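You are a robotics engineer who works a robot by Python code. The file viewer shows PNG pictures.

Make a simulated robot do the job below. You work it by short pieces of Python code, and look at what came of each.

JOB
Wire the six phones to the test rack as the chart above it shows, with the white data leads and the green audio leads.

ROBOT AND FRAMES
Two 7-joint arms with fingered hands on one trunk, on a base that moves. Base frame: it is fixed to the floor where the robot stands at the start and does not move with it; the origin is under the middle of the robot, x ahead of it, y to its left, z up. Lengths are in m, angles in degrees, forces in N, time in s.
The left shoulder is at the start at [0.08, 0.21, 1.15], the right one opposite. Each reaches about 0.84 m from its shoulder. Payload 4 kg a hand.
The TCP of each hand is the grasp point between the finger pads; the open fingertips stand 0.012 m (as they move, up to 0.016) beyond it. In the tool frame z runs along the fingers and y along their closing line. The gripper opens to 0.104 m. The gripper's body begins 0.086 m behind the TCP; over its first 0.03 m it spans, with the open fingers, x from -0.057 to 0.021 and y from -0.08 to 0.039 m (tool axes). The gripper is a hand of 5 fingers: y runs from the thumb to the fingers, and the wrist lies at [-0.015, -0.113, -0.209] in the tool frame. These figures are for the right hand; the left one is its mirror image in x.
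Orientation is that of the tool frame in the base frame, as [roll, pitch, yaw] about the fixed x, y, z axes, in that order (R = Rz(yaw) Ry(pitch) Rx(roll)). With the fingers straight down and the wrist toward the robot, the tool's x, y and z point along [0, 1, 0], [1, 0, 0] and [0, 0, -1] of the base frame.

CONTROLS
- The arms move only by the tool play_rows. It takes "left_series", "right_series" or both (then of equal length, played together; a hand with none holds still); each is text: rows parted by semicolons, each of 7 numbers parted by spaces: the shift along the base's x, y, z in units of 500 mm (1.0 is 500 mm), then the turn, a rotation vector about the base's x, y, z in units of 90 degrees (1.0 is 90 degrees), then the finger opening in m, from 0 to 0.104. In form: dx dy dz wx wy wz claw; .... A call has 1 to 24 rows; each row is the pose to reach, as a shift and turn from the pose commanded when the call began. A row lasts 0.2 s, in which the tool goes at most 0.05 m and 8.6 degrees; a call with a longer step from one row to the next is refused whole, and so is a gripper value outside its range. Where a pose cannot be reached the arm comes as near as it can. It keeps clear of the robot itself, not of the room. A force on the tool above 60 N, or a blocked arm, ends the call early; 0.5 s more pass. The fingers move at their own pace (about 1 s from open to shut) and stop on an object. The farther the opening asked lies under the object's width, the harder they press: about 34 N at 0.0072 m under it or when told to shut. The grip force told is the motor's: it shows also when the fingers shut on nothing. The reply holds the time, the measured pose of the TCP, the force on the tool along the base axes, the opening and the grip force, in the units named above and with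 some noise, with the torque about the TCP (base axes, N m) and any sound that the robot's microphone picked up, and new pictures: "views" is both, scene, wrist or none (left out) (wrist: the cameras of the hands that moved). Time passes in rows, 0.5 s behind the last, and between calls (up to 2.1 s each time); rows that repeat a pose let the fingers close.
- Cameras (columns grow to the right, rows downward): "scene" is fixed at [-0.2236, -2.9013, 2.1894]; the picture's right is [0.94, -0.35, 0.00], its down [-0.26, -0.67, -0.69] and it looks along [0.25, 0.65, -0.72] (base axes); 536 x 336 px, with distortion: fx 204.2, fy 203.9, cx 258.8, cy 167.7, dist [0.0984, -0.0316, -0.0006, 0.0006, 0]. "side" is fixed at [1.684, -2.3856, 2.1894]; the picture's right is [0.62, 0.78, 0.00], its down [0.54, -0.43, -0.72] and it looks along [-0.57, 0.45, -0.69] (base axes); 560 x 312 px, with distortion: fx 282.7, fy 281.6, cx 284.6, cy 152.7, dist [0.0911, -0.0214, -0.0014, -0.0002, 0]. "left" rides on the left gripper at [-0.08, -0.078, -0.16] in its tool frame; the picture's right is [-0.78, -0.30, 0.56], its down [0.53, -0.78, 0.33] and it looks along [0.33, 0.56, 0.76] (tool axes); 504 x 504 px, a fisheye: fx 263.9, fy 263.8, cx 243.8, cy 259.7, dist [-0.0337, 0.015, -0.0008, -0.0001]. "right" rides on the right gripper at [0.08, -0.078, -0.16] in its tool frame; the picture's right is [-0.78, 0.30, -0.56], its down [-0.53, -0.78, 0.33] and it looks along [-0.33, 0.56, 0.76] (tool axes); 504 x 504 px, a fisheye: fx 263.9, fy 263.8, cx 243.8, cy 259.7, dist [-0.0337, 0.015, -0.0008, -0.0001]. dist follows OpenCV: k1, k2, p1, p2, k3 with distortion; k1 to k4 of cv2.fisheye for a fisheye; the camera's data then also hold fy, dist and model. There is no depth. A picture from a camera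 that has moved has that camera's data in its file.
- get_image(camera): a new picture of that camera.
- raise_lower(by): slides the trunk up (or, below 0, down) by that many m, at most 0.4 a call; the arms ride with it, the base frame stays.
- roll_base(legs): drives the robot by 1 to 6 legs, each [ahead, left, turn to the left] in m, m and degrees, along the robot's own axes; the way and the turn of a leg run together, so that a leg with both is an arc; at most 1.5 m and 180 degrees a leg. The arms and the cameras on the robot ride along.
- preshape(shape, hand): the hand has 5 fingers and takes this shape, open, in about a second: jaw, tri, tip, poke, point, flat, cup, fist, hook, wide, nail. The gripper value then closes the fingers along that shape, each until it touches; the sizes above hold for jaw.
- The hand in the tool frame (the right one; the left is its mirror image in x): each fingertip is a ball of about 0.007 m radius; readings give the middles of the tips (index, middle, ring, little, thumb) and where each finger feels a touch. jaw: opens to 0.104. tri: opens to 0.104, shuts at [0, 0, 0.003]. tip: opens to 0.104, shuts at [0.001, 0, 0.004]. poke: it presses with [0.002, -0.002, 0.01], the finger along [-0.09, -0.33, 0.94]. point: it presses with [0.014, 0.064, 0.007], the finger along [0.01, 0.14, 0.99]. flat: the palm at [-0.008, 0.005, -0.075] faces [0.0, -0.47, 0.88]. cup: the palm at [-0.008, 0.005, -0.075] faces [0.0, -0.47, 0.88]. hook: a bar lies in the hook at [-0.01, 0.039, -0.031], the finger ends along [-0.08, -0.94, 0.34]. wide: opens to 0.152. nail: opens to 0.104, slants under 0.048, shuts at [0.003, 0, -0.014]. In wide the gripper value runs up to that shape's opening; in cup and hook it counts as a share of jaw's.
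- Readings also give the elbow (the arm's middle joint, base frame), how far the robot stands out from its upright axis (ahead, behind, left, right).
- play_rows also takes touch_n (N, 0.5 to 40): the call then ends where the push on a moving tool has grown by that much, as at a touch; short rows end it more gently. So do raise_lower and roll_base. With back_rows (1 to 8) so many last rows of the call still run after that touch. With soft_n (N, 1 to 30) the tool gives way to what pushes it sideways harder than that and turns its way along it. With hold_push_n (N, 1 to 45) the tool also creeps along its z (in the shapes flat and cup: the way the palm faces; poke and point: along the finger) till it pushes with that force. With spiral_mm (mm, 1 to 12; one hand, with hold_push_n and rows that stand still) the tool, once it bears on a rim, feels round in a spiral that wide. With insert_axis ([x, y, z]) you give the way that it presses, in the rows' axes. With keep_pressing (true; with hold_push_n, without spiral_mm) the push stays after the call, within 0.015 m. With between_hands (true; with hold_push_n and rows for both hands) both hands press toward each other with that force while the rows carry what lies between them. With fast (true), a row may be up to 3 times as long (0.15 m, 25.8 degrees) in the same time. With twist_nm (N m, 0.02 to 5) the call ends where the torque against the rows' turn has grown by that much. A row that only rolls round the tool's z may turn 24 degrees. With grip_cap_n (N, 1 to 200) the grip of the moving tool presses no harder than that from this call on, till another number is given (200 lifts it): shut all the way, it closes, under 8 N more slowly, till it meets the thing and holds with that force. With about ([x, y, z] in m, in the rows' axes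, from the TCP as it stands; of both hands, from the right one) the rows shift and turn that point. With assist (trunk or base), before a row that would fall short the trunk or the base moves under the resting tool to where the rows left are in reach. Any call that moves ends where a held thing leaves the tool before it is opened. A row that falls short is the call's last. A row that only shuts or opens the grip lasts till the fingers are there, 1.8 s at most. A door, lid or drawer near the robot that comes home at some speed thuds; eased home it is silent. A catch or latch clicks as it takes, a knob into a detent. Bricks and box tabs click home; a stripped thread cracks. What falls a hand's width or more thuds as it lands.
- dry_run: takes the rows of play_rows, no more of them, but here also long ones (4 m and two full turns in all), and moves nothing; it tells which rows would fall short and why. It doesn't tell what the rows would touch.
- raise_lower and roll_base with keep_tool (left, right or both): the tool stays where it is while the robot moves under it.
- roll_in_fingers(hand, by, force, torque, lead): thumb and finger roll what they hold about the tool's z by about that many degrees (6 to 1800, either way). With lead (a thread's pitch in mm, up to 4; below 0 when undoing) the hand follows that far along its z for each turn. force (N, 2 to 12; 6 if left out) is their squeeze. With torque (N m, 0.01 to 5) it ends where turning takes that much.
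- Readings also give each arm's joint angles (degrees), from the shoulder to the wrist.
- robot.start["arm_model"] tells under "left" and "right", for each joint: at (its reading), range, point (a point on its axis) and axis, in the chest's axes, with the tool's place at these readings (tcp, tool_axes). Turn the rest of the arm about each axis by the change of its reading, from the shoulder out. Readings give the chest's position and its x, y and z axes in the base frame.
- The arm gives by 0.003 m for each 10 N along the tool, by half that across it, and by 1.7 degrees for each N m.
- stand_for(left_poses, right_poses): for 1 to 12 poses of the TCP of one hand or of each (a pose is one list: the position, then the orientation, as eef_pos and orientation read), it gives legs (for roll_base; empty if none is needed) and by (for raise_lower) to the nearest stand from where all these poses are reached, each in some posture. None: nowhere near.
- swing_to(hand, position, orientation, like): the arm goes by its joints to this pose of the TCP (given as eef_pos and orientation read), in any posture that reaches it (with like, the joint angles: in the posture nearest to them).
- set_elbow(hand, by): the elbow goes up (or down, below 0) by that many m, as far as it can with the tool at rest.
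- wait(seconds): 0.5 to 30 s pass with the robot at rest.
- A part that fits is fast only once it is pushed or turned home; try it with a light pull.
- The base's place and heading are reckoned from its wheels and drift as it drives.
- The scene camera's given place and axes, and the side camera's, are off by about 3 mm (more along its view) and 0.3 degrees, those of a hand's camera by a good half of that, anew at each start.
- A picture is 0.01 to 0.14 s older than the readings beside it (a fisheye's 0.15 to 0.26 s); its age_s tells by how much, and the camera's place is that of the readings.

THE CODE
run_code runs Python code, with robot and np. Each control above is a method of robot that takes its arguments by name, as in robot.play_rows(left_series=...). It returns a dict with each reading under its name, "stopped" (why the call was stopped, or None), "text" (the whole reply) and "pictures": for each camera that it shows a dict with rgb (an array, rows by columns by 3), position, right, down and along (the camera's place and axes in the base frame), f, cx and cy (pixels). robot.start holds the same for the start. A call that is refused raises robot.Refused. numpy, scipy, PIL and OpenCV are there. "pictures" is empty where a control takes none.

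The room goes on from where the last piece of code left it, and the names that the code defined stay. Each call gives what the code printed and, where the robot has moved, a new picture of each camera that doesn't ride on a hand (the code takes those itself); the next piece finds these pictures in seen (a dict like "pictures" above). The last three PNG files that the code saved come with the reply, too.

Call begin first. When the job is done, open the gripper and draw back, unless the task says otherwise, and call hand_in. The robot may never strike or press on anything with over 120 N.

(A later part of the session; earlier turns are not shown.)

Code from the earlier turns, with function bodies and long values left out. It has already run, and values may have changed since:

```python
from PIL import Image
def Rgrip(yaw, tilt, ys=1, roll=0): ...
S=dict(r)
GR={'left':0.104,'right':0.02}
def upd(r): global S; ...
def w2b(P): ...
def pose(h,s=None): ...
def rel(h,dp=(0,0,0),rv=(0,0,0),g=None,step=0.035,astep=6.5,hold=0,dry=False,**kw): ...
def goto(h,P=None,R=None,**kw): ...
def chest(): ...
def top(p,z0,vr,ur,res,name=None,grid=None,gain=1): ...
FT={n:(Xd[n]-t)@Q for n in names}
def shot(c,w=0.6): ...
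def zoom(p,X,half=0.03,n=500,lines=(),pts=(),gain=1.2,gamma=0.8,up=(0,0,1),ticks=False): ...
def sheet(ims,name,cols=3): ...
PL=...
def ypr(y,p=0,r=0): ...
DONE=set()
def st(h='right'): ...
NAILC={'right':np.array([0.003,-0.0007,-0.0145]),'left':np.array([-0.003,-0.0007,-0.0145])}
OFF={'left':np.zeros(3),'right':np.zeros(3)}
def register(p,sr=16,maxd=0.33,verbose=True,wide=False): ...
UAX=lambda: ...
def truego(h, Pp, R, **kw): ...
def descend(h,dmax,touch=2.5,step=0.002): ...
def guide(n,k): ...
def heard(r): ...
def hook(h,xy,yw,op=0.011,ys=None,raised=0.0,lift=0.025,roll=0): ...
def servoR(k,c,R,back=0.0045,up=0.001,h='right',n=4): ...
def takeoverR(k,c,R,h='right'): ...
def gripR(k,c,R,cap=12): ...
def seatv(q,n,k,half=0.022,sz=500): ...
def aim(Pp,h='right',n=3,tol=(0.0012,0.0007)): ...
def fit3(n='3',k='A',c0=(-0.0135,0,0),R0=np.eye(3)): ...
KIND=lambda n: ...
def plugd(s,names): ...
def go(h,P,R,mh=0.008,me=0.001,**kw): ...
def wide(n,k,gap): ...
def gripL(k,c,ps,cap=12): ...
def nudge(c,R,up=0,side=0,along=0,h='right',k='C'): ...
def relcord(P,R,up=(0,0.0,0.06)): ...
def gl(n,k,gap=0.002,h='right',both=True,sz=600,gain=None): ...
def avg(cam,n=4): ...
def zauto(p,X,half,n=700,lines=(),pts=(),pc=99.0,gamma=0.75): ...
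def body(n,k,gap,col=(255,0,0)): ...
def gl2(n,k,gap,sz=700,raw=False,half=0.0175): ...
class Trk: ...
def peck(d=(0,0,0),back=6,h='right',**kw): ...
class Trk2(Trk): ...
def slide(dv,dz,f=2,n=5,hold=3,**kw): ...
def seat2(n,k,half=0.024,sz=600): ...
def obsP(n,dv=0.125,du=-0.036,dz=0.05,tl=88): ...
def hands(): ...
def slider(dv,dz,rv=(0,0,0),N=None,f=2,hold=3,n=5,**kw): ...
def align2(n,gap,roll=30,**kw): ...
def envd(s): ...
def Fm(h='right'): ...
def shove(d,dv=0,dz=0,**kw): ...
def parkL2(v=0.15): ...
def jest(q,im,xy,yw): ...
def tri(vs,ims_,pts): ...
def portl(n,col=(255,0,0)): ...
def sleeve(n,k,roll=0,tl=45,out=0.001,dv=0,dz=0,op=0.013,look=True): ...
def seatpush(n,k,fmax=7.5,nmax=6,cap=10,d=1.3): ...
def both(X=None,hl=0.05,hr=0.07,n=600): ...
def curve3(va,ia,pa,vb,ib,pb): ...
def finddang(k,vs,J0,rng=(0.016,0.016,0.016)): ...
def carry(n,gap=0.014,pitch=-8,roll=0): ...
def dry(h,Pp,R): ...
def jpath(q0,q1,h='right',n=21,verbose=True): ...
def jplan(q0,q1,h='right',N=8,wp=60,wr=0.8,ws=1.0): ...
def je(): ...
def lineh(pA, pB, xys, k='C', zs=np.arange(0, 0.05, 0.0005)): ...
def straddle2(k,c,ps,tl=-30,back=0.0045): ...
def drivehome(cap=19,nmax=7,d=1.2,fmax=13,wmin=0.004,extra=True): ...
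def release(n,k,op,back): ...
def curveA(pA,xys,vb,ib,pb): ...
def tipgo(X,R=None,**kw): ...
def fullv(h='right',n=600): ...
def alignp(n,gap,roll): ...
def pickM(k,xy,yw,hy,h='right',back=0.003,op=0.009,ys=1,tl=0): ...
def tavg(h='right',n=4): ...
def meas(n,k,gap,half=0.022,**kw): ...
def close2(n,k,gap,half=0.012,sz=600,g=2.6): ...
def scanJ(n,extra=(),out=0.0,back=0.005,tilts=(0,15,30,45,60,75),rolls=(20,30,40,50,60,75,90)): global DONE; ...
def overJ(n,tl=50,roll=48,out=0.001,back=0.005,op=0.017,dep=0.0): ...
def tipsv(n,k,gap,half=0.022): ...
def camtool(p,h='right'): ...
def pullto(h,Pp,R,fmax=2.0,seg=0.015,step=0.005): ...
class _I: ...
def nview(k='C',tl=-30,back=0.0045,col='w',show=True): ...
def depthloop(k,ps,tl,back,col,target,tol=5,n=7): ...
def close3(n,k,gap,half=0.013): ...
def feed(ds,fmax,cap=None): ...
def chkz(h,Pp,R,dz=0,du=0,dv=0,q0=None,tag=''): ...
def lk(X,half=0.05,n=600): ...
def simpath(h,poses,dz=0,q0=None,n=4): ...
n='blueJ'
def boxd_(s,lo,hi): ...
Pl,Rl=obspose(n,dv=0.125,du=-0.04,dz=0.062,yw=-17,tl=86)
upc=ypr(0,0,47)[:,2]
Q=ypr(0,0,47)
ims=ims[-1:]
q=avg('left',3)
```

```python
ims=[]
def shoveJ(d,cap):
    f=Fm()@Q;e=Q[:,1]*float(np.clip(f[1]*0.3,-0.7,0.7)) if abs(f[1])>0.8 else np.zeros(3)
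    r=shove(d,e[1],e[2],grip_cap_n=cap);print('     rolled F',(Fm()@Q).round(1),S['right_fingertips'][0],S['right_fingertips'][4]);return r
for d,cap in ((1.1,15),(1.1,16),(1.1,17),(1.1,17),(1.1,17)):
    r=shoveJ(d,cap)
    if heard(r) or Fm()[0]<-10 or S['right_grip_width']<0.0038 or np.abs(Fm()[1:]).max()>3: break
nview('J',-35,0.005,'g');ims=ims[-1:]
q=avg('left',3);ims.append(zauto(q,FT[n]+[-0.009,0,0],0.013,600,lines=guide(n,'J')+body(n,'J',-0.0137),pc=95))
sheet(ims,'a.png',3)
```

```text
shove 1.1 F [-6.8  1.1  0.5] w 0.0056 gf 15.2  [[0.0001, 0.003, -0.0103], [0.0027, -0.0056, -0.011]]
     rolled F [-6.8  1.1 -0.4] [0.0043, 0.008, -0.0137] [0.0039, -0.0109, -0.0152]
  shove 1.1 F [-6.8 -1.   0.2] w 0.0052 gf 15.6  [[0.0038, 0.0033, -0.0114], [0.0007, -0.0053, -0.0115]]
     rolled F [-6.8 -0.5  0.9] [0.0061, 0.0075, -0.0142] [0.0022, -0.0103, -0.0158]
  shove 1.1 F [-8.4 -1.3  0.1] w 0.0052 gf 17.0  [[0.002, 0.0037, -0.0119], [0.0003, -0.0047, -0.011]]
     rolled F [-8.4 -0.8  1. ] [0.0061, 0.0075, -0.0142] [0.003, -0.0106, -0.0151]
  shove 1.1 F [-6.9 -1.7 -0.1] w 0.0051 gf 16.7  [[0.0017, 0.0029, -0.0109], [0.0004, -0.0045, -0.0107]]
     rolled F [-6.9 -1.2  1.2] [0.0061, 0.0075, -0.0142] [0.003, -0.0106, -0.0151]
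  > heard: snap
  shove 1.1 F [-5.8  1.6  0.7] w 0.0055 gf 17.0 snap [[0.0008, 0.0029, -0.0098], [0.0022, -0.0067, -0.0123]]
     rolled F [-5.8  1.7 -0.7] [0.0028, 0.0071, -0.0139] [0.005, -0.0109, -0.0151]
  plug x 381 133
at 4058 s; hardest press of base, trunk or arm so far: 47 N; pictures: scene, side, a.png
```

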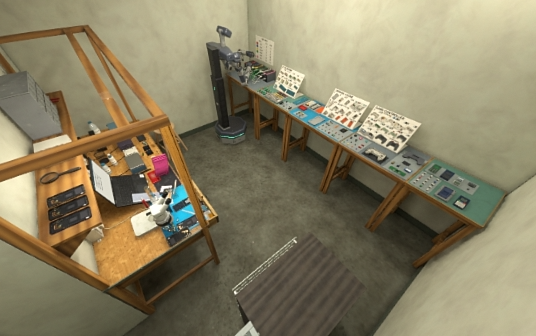

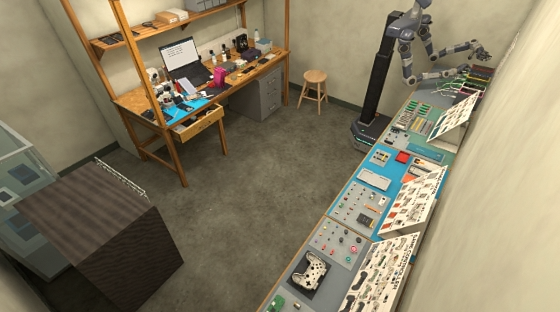

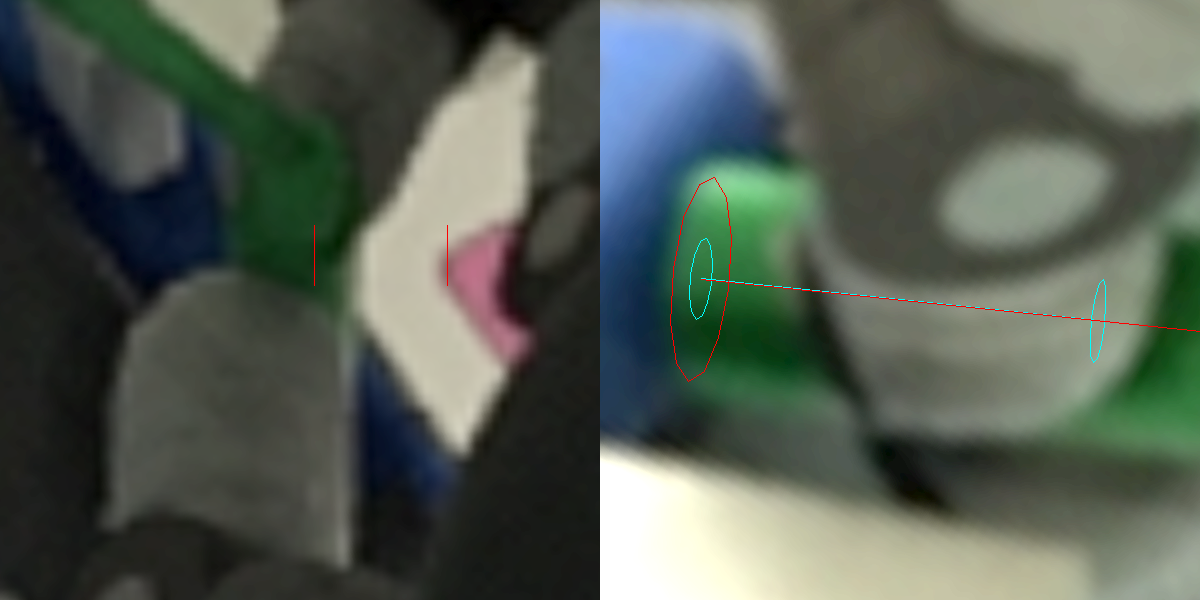

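```python
ims=[]
for i in range(3):
    r=shoveJ(1.0,17)
    if Fm()[0]<-8.3 or S['right_grip_width']<0.0038: break
F=Fm();r=rel('right',[min(0,(F[0]+3)*0.0004),0,0],g=0.016,hold=3,step=0.001,grip_cap_n=12);st();print(hands())
r=rel('right',upc*0.008+[-0.016,0,0],step=0.004,hold=1);st()
if r['stopped']: r=rel('right',upc*0.006+[-0.012,0,0],step=0.004,hold=1);st()
DONE.add(n)
rel('right',upc*0.012+[-0.02,0,0.004],step=0.006,hold=1);st()
seat2(n,'J',half=0.024)
sheet(ims,'a.png',2)
```

```text
shove 1.0 F [-7.2  0.9  0.7] w 0.0049 gf 16.9  [[-0.0003, 0.0021, -0.0099], [0.0041, -0.0061, -0.0121]]
     rolled F [-7.2  1.1 -0.2] [0.0028, 0.0071, -0.0139] [0.005, -0.0109, -0.0151]
  shove 1.0 F [-7.6  1.3  0.5] w 0.0049 gf 17.2  [[-0.0002, 0.0029, -0.01], [0.0029, -0.0058, -0.0123]]
     rolled F [-7.6  1.2 -0.6] [0.0028, 0.0071, -0.0139] [0.005, -0.0109, -0.0151]
  shove 1.0 F [-8.5  1.3 -0.8] w 0.0049 gf 17.2  [[0.0007, 0.0034, -0.01], [0.002, -0.0054, -0.0119]]
     rolled F [-8.5  0.3 -1.5] [0.0028, 0.0071, -0.0139] [0.0032, -0.0111, -0.0148]
  p [0.9106 0.0755 0.9599] F [ 0.1 -0.  -0. ] w 0.0158 gf 0.2 tips [0.003, 0.0159, -0.0134] [0.0034, -0.0166, -0.0152] touch None
0.056
  p [0.8936 0.0711 0.9664] F [-0.1 -0.1 -0.5] w 0.0158 gf 0.2 tips [0.003, 0.0159, -0.0134] [0.0034, -0.0158, -0.0161] touch None
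  p [0.8737 0.06   0.9779] F [-0.2 -0.4  0.4] w 0.0158 gf 0.1 tips [0.003, 0.0159, -0.0134] [0.0034, -0.0158, -0.0161] touch None
  reg True
  reg True
at 4069 s; hardest press of base, trunk or arm so far: 47 N; pictures: scene, side, a.png
```

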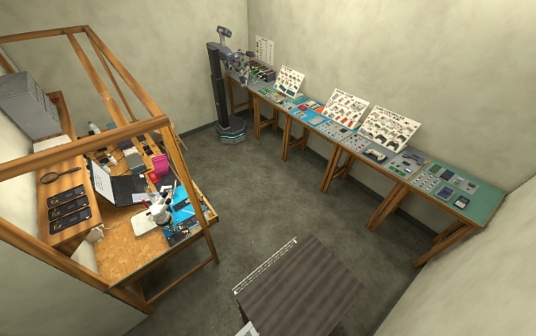

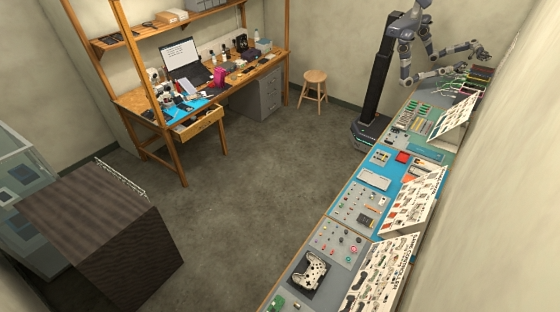

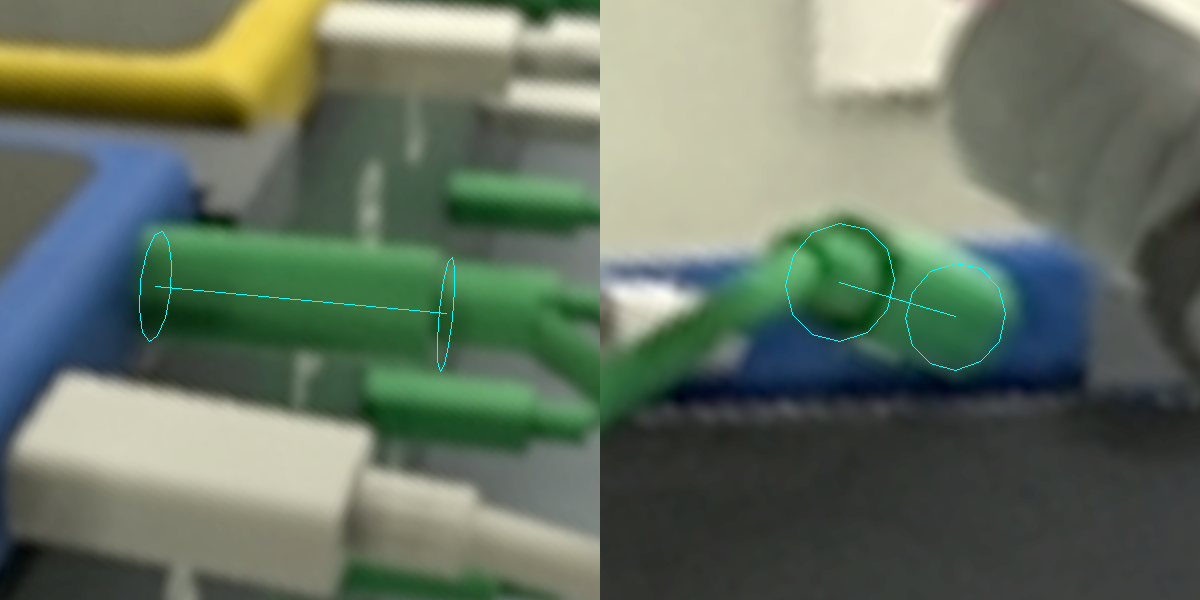

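```python
ims=[]
P,R=pose('right');go('right',P+[-0.02,-0.005,0.035],R,step=0.012,mh=0.004);st()
truego('right',[0.80,0.0,1.03],Rgrip(15,35,1),g=0.03,hold=1);st()
q=avg('left',3);ims.append(zauto(q,FT['blueC']+[-0.014,0,0],0.022,600,lines=body('blueC','C',-PL['C']['l'],(0,255,255))))
pr=register(shot('right'),verbose=False);print(pr['ok'])
ims.append(zauto(pr,FT['blueC']+[-0.014,-0.01,0],0.03,600,lines=body('blueC','C',-PL['C']['l'],(0,255,255))))
sheet(ims,'a.png',2)
truego('right',[0.74,0.03,1.0],Rgrip(20,25,1),g=0.03,hold=1)
pr=register(shot('right'),verbose=False);print(pr['ok'])
Image.fromarray(pr['rgb']).resize((1000,1000),Image.LANCZOS).save('b.png')
top(pr,0.853,(0.34,-0.05),(0.92,0.60),0.0004,'c.png',grid=0.05,gain=1.2)
```

```text
p [0.8547 0.0557 1.0147] F [ 0.  -0.3 -0.1] w 0.0158 gf 0.0 tips [0.003, 0.0159, -0.0134] [0.0034, -0.0158, -0.0161] touch None
  p [0.8106 0.004  1.0196] F [ 0.  -0.6  0.6] w 0.0302 gf 0.1 tips [0.0021, 0.0215, -0.0139] [0.0029, -0.0233, -0.0149] touch None
True
True
at 4076 s; hardest press of base, trunk or arm so far: 47 N; pictures: scene, side, a.png, b.png, c.png
```

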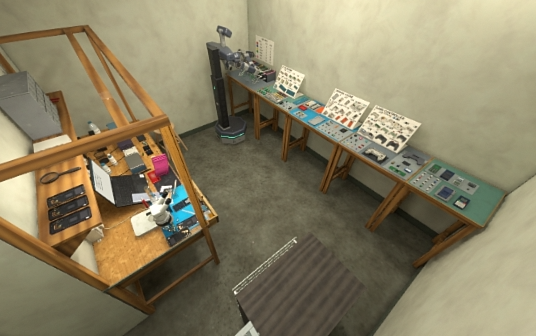

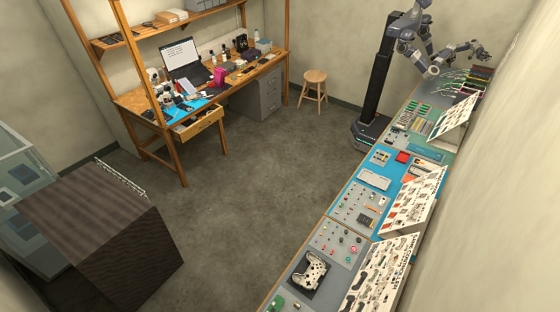

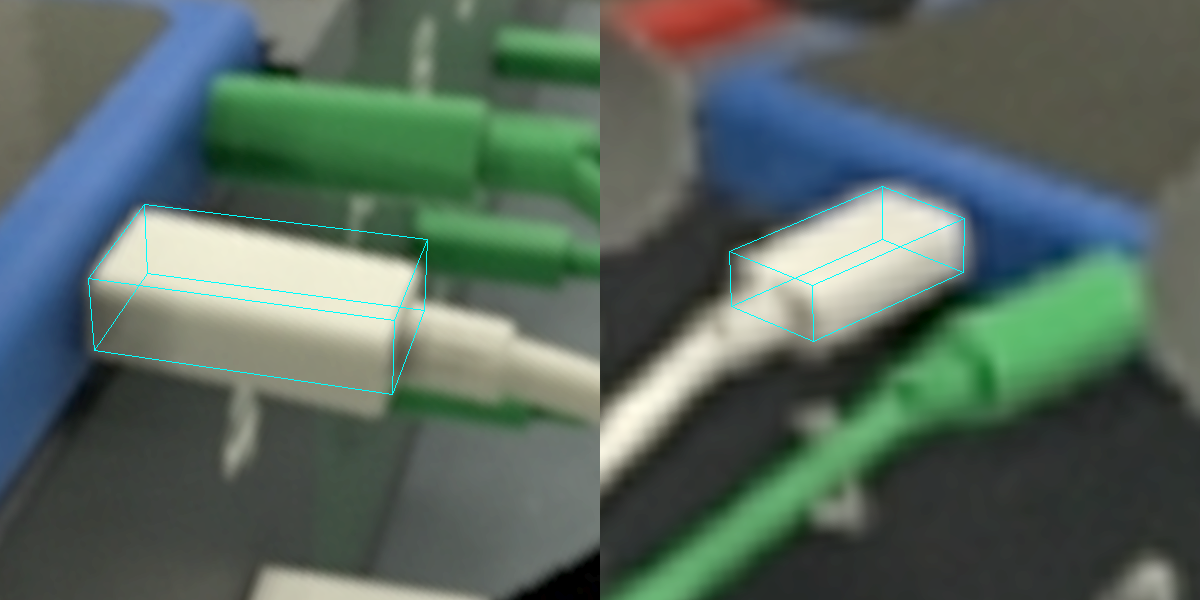

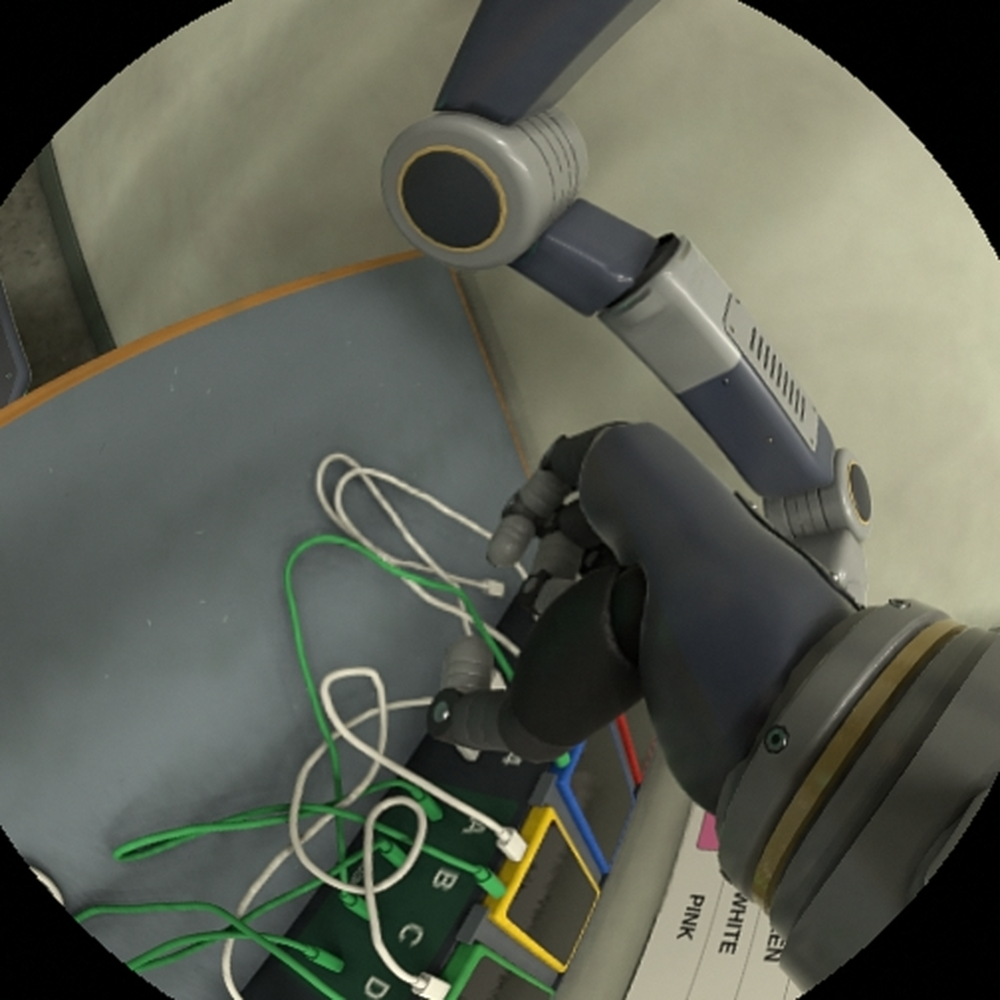

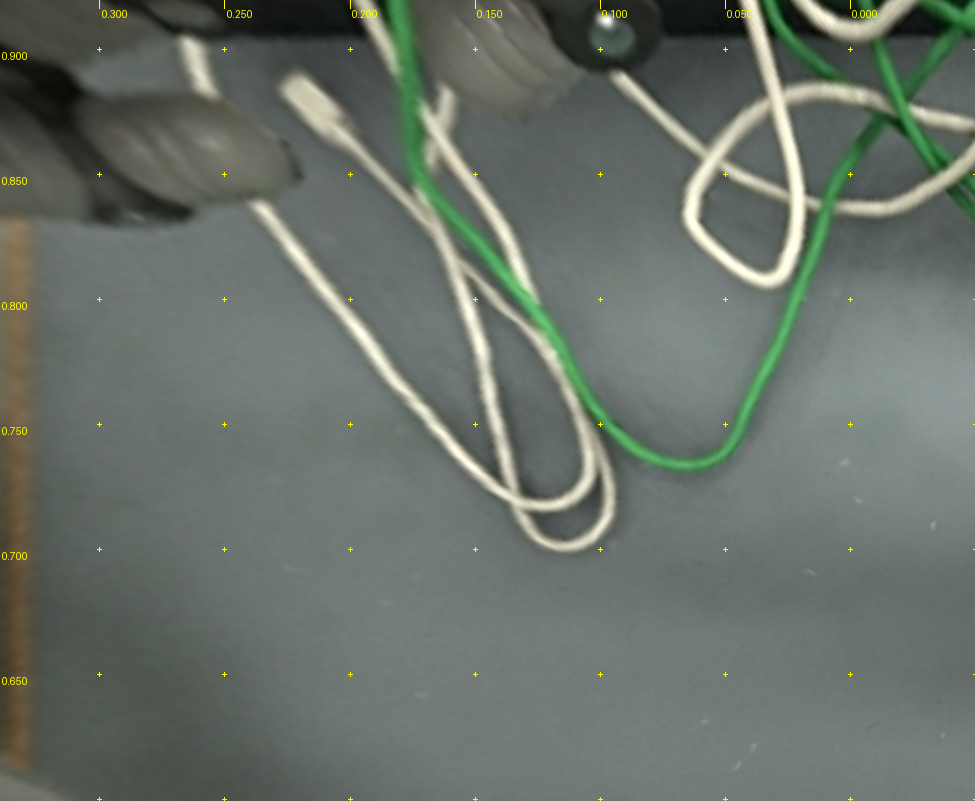

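```python
ims=[]
truego('right',[0.76,-0.10,1.02],Rgrip(15,25,1))
go('left',Pl+[-0.02,0.015,0.025],Rl)
go('left',np.array([0.90,0.15,1.11]),Rgrip(0,75,-1))
r=upd(robot.raise_lower(by=0.10,keep_tool='both'));print(r['stopped'],chest()[0],w2b(S['left_elbow']).round(2),S['left_joint angles'])
for P,R in [([0.83,0.15,1.08],Rgrip(30,45,-1)),([0.77,0.16,1.04],Rgrip(60,25,-1)),([0.73,0.18,1.0],Rgrip(95,10,-1)),([0.71,0.19,0.95],Rgrip(115,0,-1))]:
    go('left',np.array(P),R,g=0.012);print(w2b(S['left_elbow']).round(2),S['left_joint angles'])
pl=register(shot('left'),verbose=False);pr=register(shot('right'),verbose=False);print(pl['ok'],pr['ok'],OFF)
top(pl,0.853,(0.27,0.0),(0.92,0.62),0.0003,'a.png',grid=0.02,gain=1.2)
top(pr,0.853,(0.27,0.0),(0.92,0.62),0.0003,'b.png',grid=0.02,gain=1.2)
```

```text
None [ 0.3361 -0.1194  1.3163] [0.47 0.15 1.03] [46.1, 18.8, -16.4, 99.1, 72.5, -74.0, -137.6]
[0.46 0.12 1.02] [40.0, 13.7, -19.9, 120.4, 31.8, -82.8, -81.8]
[0.43 0.11 1.02] [36.3, 8.6, -19.2, 125.6, 14.1, -90.6, -48.0]
[0.39 0.08 1.02] [35.4, -0.8, -17.1, 126.6, -0.4, -87.5, -15.7]
[0.36 0.05 1.03] [40.0, -10.5, -17.3, 122.7, -4.8, -75.9, 1.7]
True True {'left': array([ 0.0003,  0.0001, -0.0001]), 'right': array([-0.0005,  0.0001,  0.0004])}
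at 4095 s; hardest press of base, trunk or arm so far: 47 N; pictures: scene, side, a.png, b.png
```

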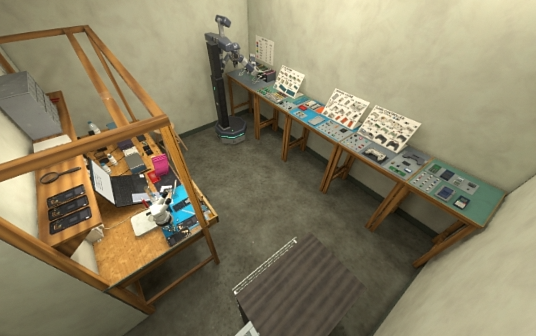

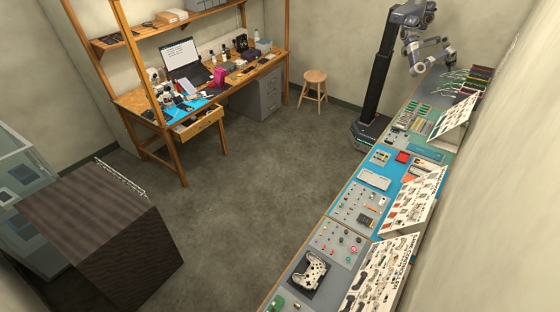

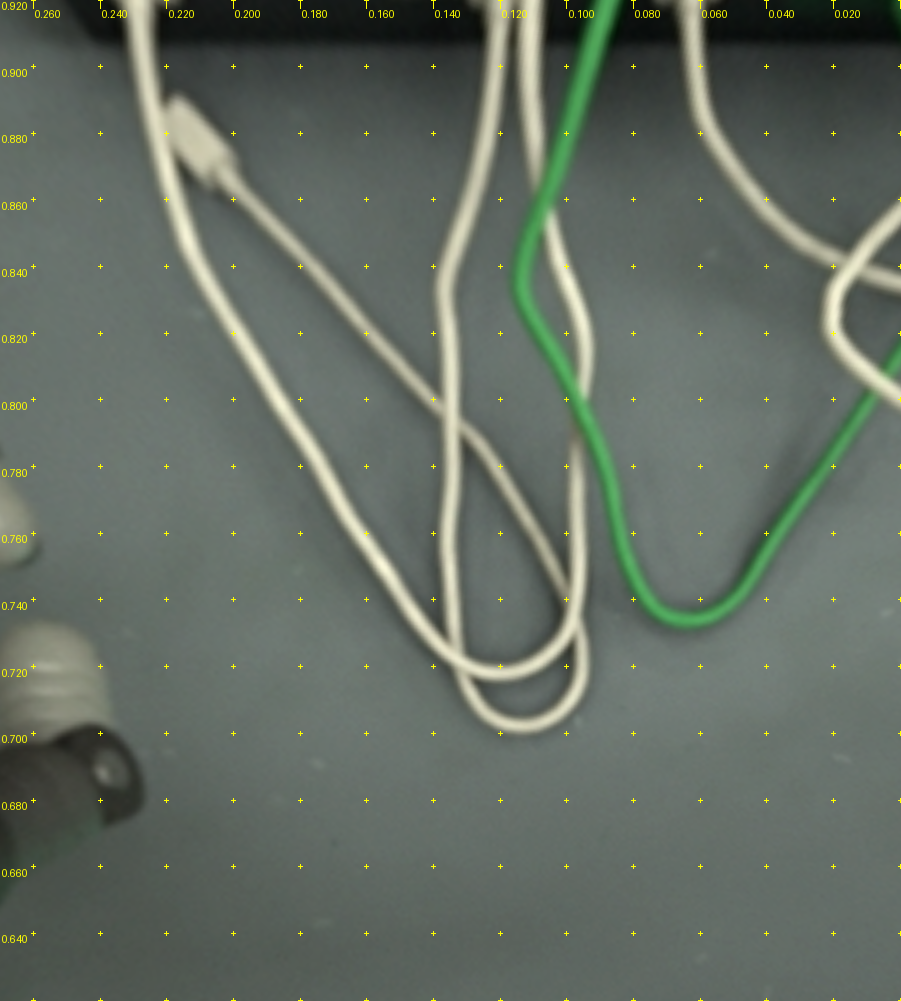

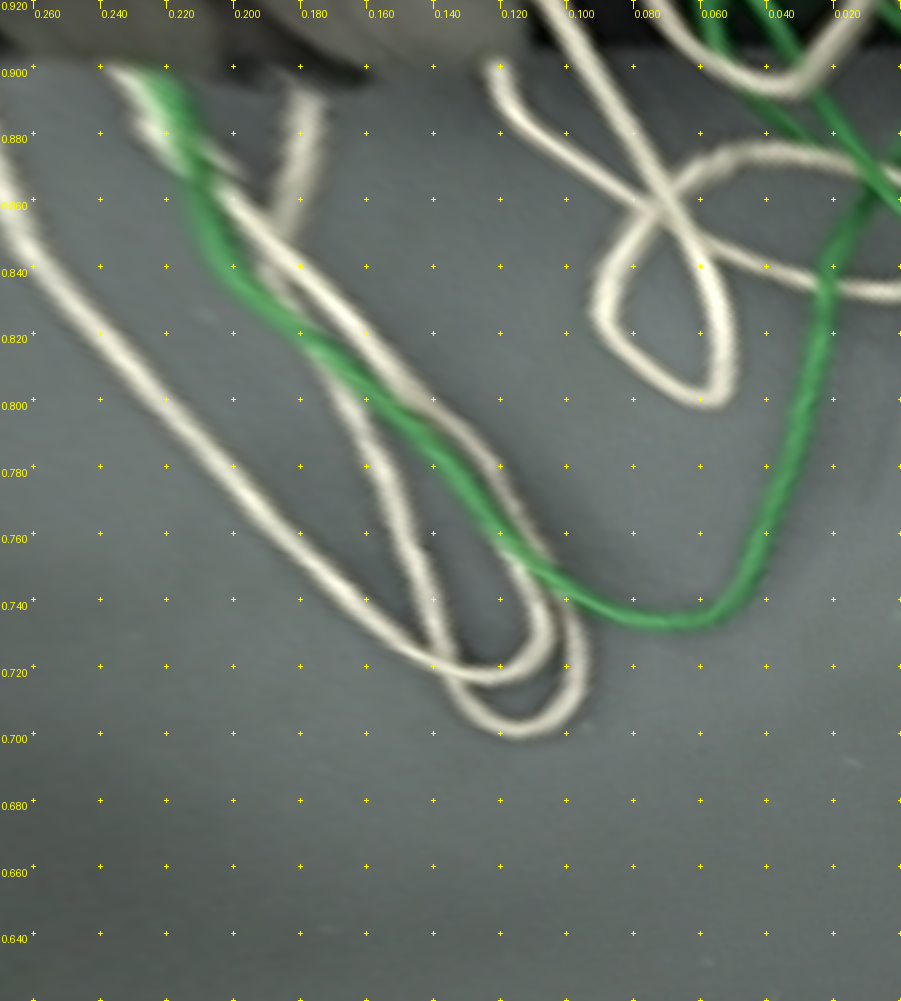

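```python
ims=[]
upd(robot.preshape(shape='poke',hand='left'));print(S['left_fingertips'],S['left_grip_width'],GR)
ft=np.array(S['left_fingertips'][0])
Rp=Rgrip(115,0,-1)
def pokego(X,**kw): return go('left',np.array(X)-Rp@ft-OFF['left'],Rp,**kw)
pokego([0.7105,0.111,0.905]);pokego([0.7105,0.111,0.873],step=0.01,hold=1,me=-0.005)
print(S['left_fingertips'],S['left_joint angles'])
pl=register(shot('left'),verbose=False);pr=register(shot('right'),verbose=False);print(pl['ok'],pr['ok'])
B=pl['tool'][0]+pl['tool'][1]@np.array(S['left_fingertips'][0]);print(B)
for p in (pl,pr): ims.append(zoom(p,[0.71,0.111,0.865],0.05,600,pts=[B,[B[0],B[1],0.854]]))
sheet(ims,'a.png',2)
```

```text
[[-0.0019, 0.0055, 0.0041], [0.0089, -0.004, -0.041], [0.0254, -0.0069, -0.0508], [0.0389, -0.0092, -0.0563], [-0.0105, 0.0011, -0.0388]] 0.0002 {'left': 0.012, 'right': 0.03}
[[-0.0024, 0.0012, 0.003], [0.0089, -0.0038, -0.0473], [0.0255, -0.0076, -0.0556], [0.038, -0.0081, -0.0614], [-0.0061, -0.0041, -0.0406]] [33.1, -23.3, -25.2, 114.4, -21.0, -57.1, 19.0]
True True
[0.7058 0.1079 0.8737]
at 4100 s; hardest press of base, trunk or arm so far: 47 N; pictures: scene, side, a.png
```

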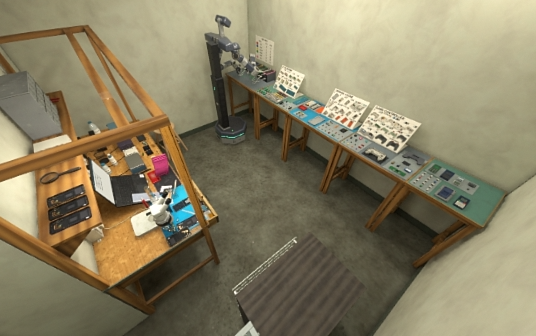

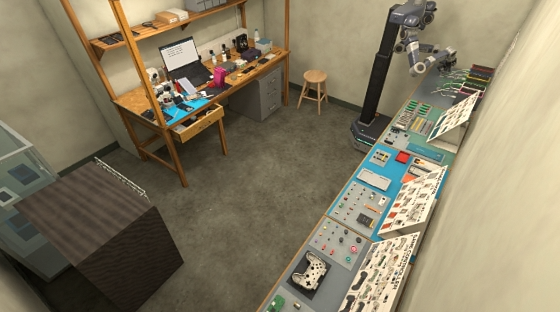

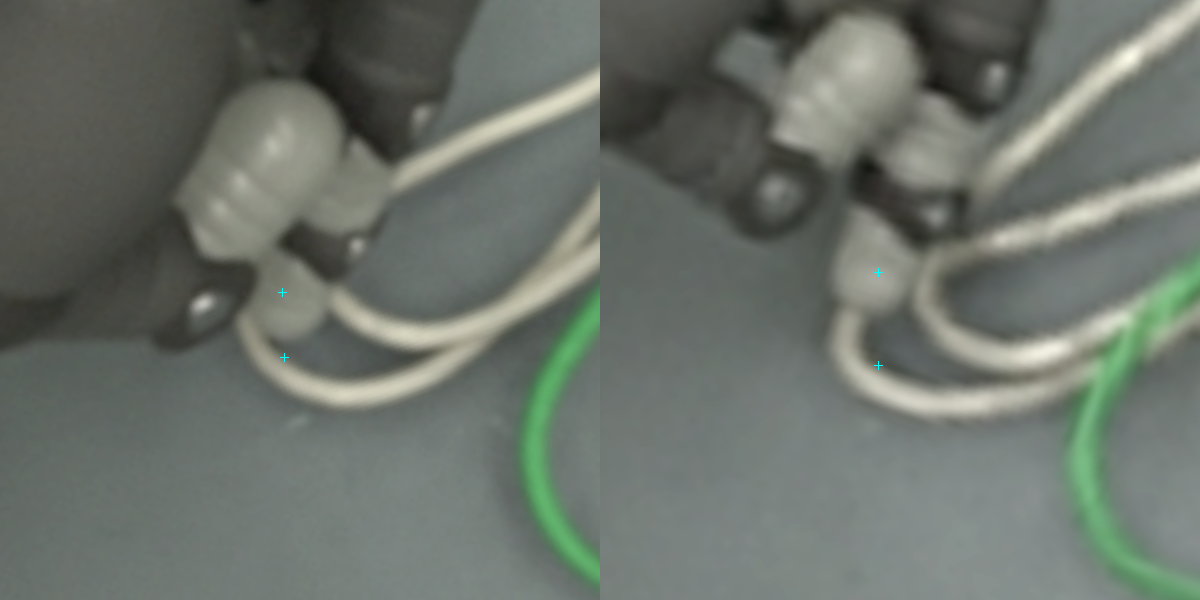

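```python
ims=[]
rel('left',[0.0052,0.0016,-0.004],step=0.003,hold=1)
r=descend('left',0.016,touch=2.0);st('left')
pl=register(shot('left'),verbose=False);pr=register(shot('right'),verbose=False)
B=pl['tool'][0]+pl['tool'][1]@np.array(S['left_fingertips'][0]);print(B)
for p in (pl,pr): ims.append(zoom(p,[0.71,0.111,0.86],0.04,600,pts=[B]))
sheet(ims,'a.png',2)
```

```text
p [0.7105 0.1117 0.8617] F [ 0.1 -0.   0.7] w 0.0002 gf 0.1 tips [-0.0019, 0.0005, 0.0038] [-0.0061, -0.0041, -0.0406] touch [[-0.0047, 0.0039, 0.0106], None, None, None, None]
[0.7112 0.1094 0.8607]
at 4104 s; hardest press of base, trunk or arm so far: 47 N; pictures: scene, side, a.png
```

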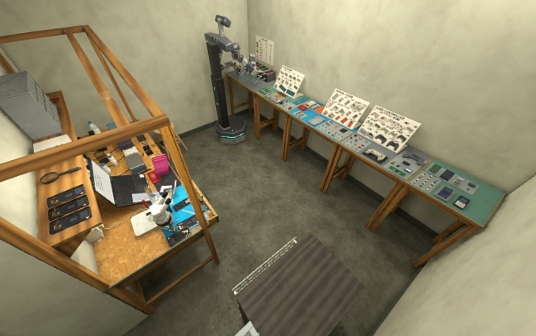

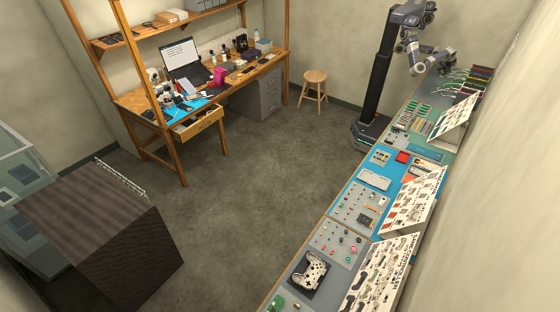

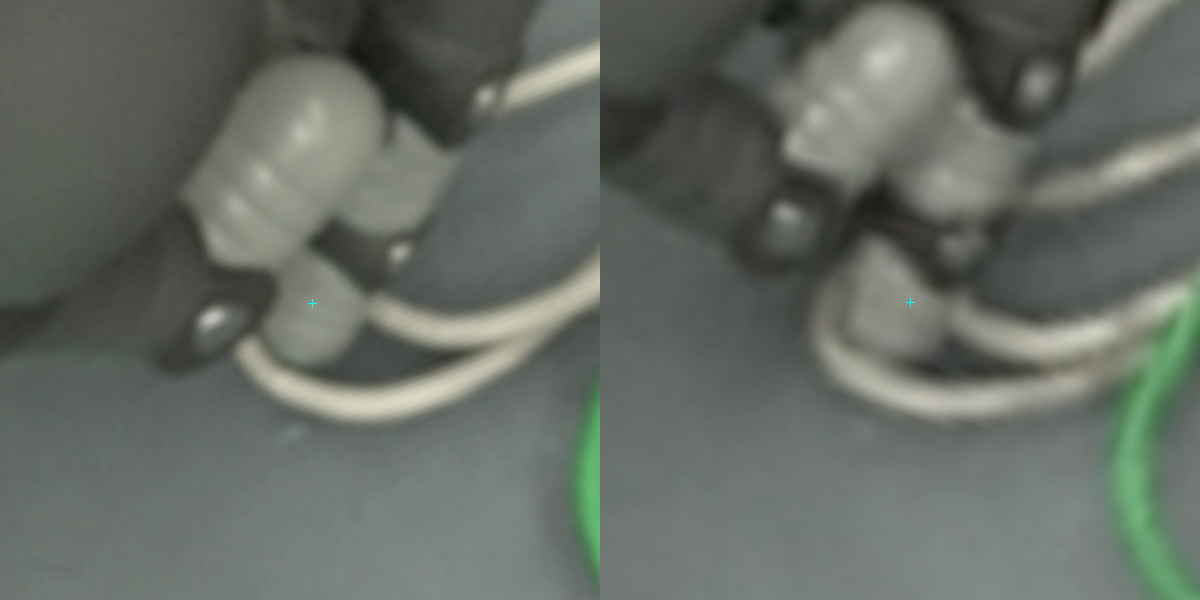

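```python
ims=[]
def drag(d):
    r=rel('left',[d[0],d[1],0],step=0.004,hold=2,hold_push_n=1,insert_axis=[0,0,-1]);st('left');return r
drag([-0.03,0.004])
pl=register(shot('left'),verbose=False);pr=register(shot('right'),verbose=False)
top(pl,0.853,(0.27,0.0),(0.92,0.62),0.0004,'a.png',grid=0.02,gain=1.2)
top(pr,0.853,(0.27,0.0),(0.92,0.62),0.0004,'b.png',grid=0.02,gain=1.2)
```

```text
p [0.6834 0.1171 0.8643] F [2.  0.  0.5] w 0.0002 gf 0.0 tips [-0.0028, -0.001, 0.0026] [-0.0061, -0.0041, -0.0406] touch None
at 4108 s; hardest press of base, trunk or arm so far: 47 N; pictures: scene, side, a.png, b.png
```

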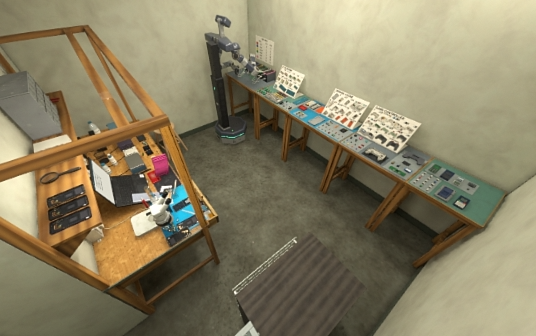

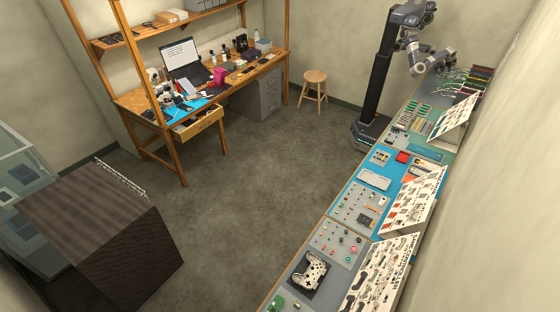

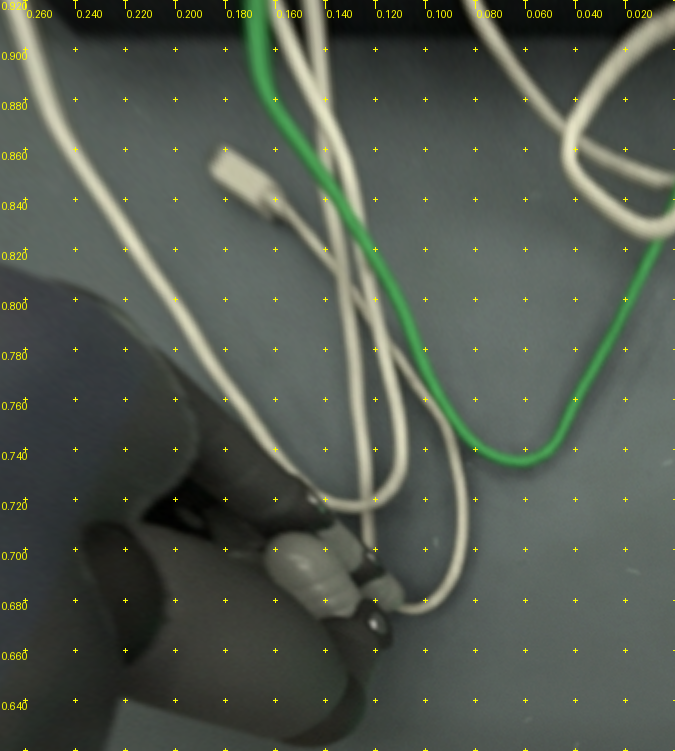

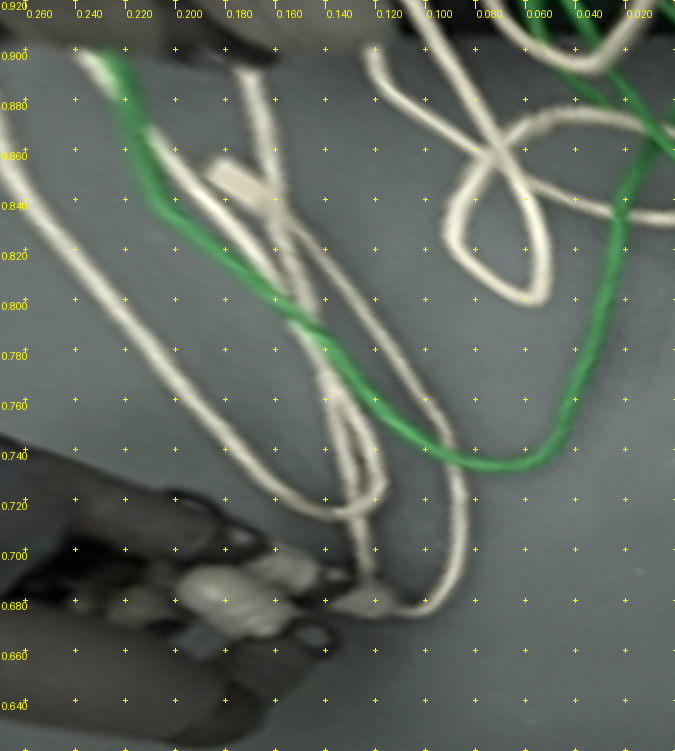

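```python
ims=[]
rel('left',[0.005,0,0.001],step=0.003,hold=1);st('left')
rel('left',[0,0,0.05],step=0.01,hold=1);st('left')
upd(robot.preshape(shape='nail',hand='left'));rel('left',g=0.013,hold=2)
pl=register(shot('left'),verbose=False);pr=register(shot('right'),verbose=False)
top(pl,0.853,(0.27,0.0),(0.92,0.62),0.0004,'a.png',grid=0.02,gain=1.2)
top(pr,0.853,(0.27,0.0),(0.92,0.62),0.0004,'b.png',grid=0.02,gain=1.2)
for yw in (135,150,165,180):
    R=Rgrip(yw,0,-1);P=np.array([0.70,0.087,0.858])-R@NAILC['left']
    chkz('left',[0.70,0.087,0.858],R,tag=str(yw));print('   ',goto('left',P,R,dry=True)['text'].split('\n')[0][:200])
```

```text
p [0.6848 0.1141 0.8642] F [-0.  -1.1  1.5] w 0.0002 gf 0.0 tips [-0.002, -0.0003, 0.0028] [-0.0058, -0.0027, -0.041] touch None
  p [0.6849 0.1144 0.913 ] F [-0.6  0.6 -0.5] w 0.0002 gf 0.0 tips [-0.0027, 0.0011, 0.0032] [-0.0058, -0.0027, -0.041] touch None
135 left e 0.0 m 43 [ 37. -21. -39. 104. -43. -64.  55.] elb [0.31 0.03 1.05] {'table': -0.002}
    every row is in reach
150 left e 0.0 m 41 [ 48. -19. -53. 100. -50. -74.  70.] elb [0.33 0.02 1.04] {'table': -0.002}
    every row is in reach
165 left e 0.0 m 30 [ 65. -17. -70.  96. -53. -85.  83.] elb [0.35 0.01 1.03] {'table': -0.002}
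    every row is in reach
180 left e 0.0 m 8 [  29.    4.  -53.   90.  -32. -107.  110.] elb [0.41 0.11 1.02] {'table': -0.002}
    every row is in reach
at 4115 s; hardest press of base, trunk or arm so far: 47 N; pictures: scene, side, a.png, b.png
```

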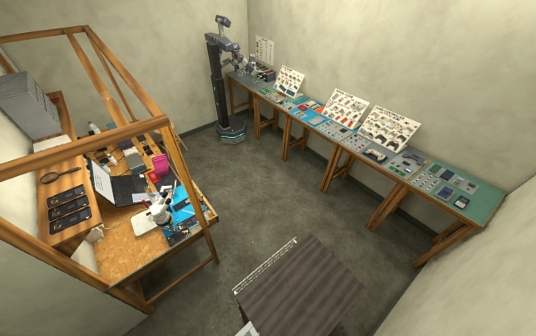

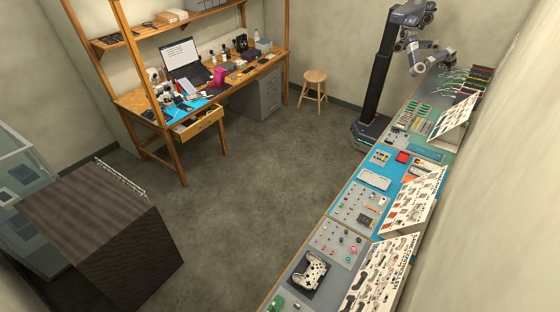

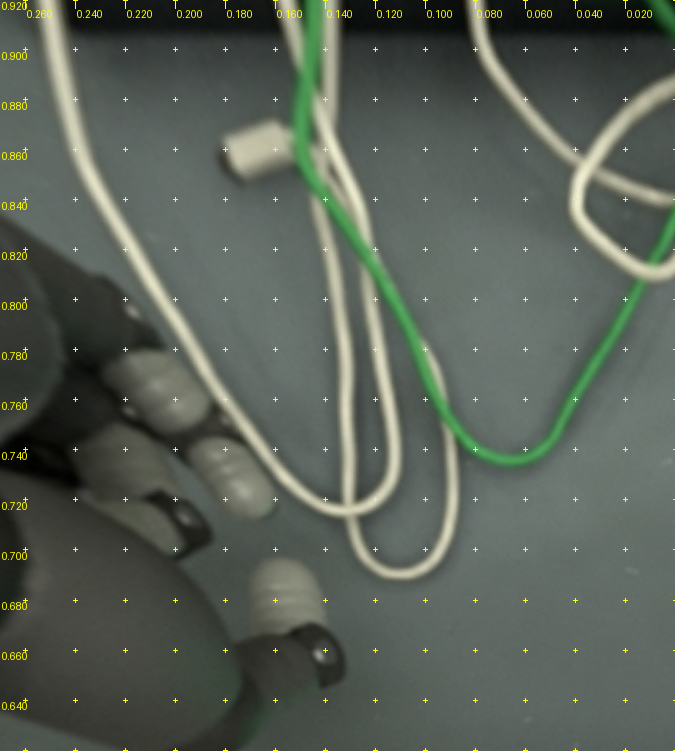

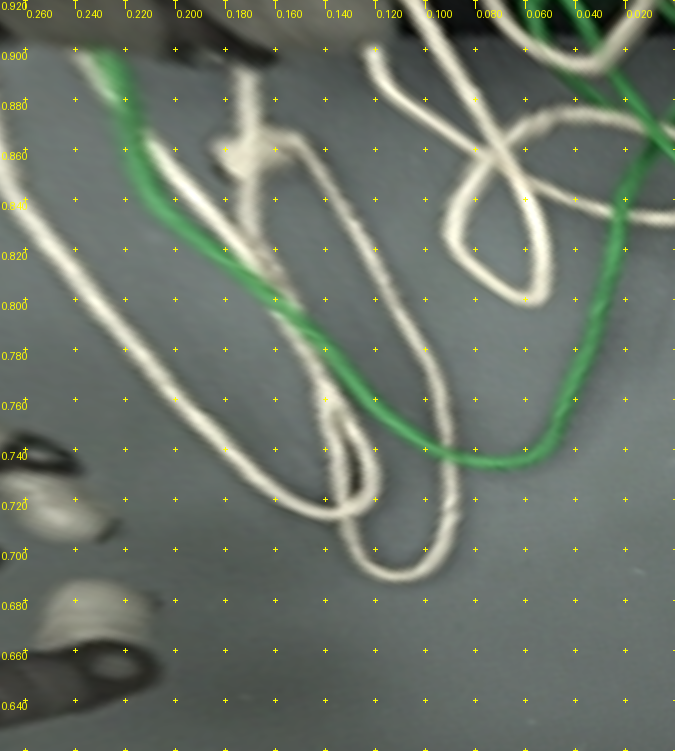

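```python
ims=[]
truego('right',[0.77,-0.17,1.02],Rgrip(15,25,1))
truego('left',[0.715,0.08,0.94],Rgrip(92,0,-1))
pl=register(shot('left'),verbose=False)
top(pl,0.853,(0.17,-0.07),(0.88,0.66),0.0003,'b.png',grid=0.02,gain=1.2)
hook('left',[0.7352,0.064],92,op=0.012,ys=-1,lift=0.02)
st('left')
pr=shot('right');ims.append(zoom(pr,[0.76,0.07,0.88],0.09,500))
sheet(ims,'a.png',3)
```

```text
hook err mm [ 0.5 -2.1  0. ] True
  p [0.7368 0.0652 0.8445] F [ 0.3 -0.1  2. ] w 0.0123 gf 0.1 tips [-0.0031, 0.0133, -0.0144] [-0.003, -0.0138, -0.0153] touch [[-0.0061, 0.0125, -0.0063], None, None, None, [-0.0004, -0.013, -0.0073]]
  p [0.7369 0.0654 0.8451] F [0.3 0.4 3.7] w 0.0001 gf 5.9 tips [-0.0045, 0.0057, -0.0134] [-0.0028, -0.0091, -0.014] touch [[-0.0072, 0.0082, -0.0058], None, None, None, [-0.0002, -0.005, -0.0064]]
  p [0.7352 0.0656 0.8623] F [-0.2  0.   0.1] w 0.0001 gf 6.0 tips [-0.0045, 0.0057, -0.0134] [-0.0028, -0.0091, -0.014] touch None
at 4128 s; hardest press of base, trunk or arm so far: 47 N; pictures: scene, side, b.png, a.png
```

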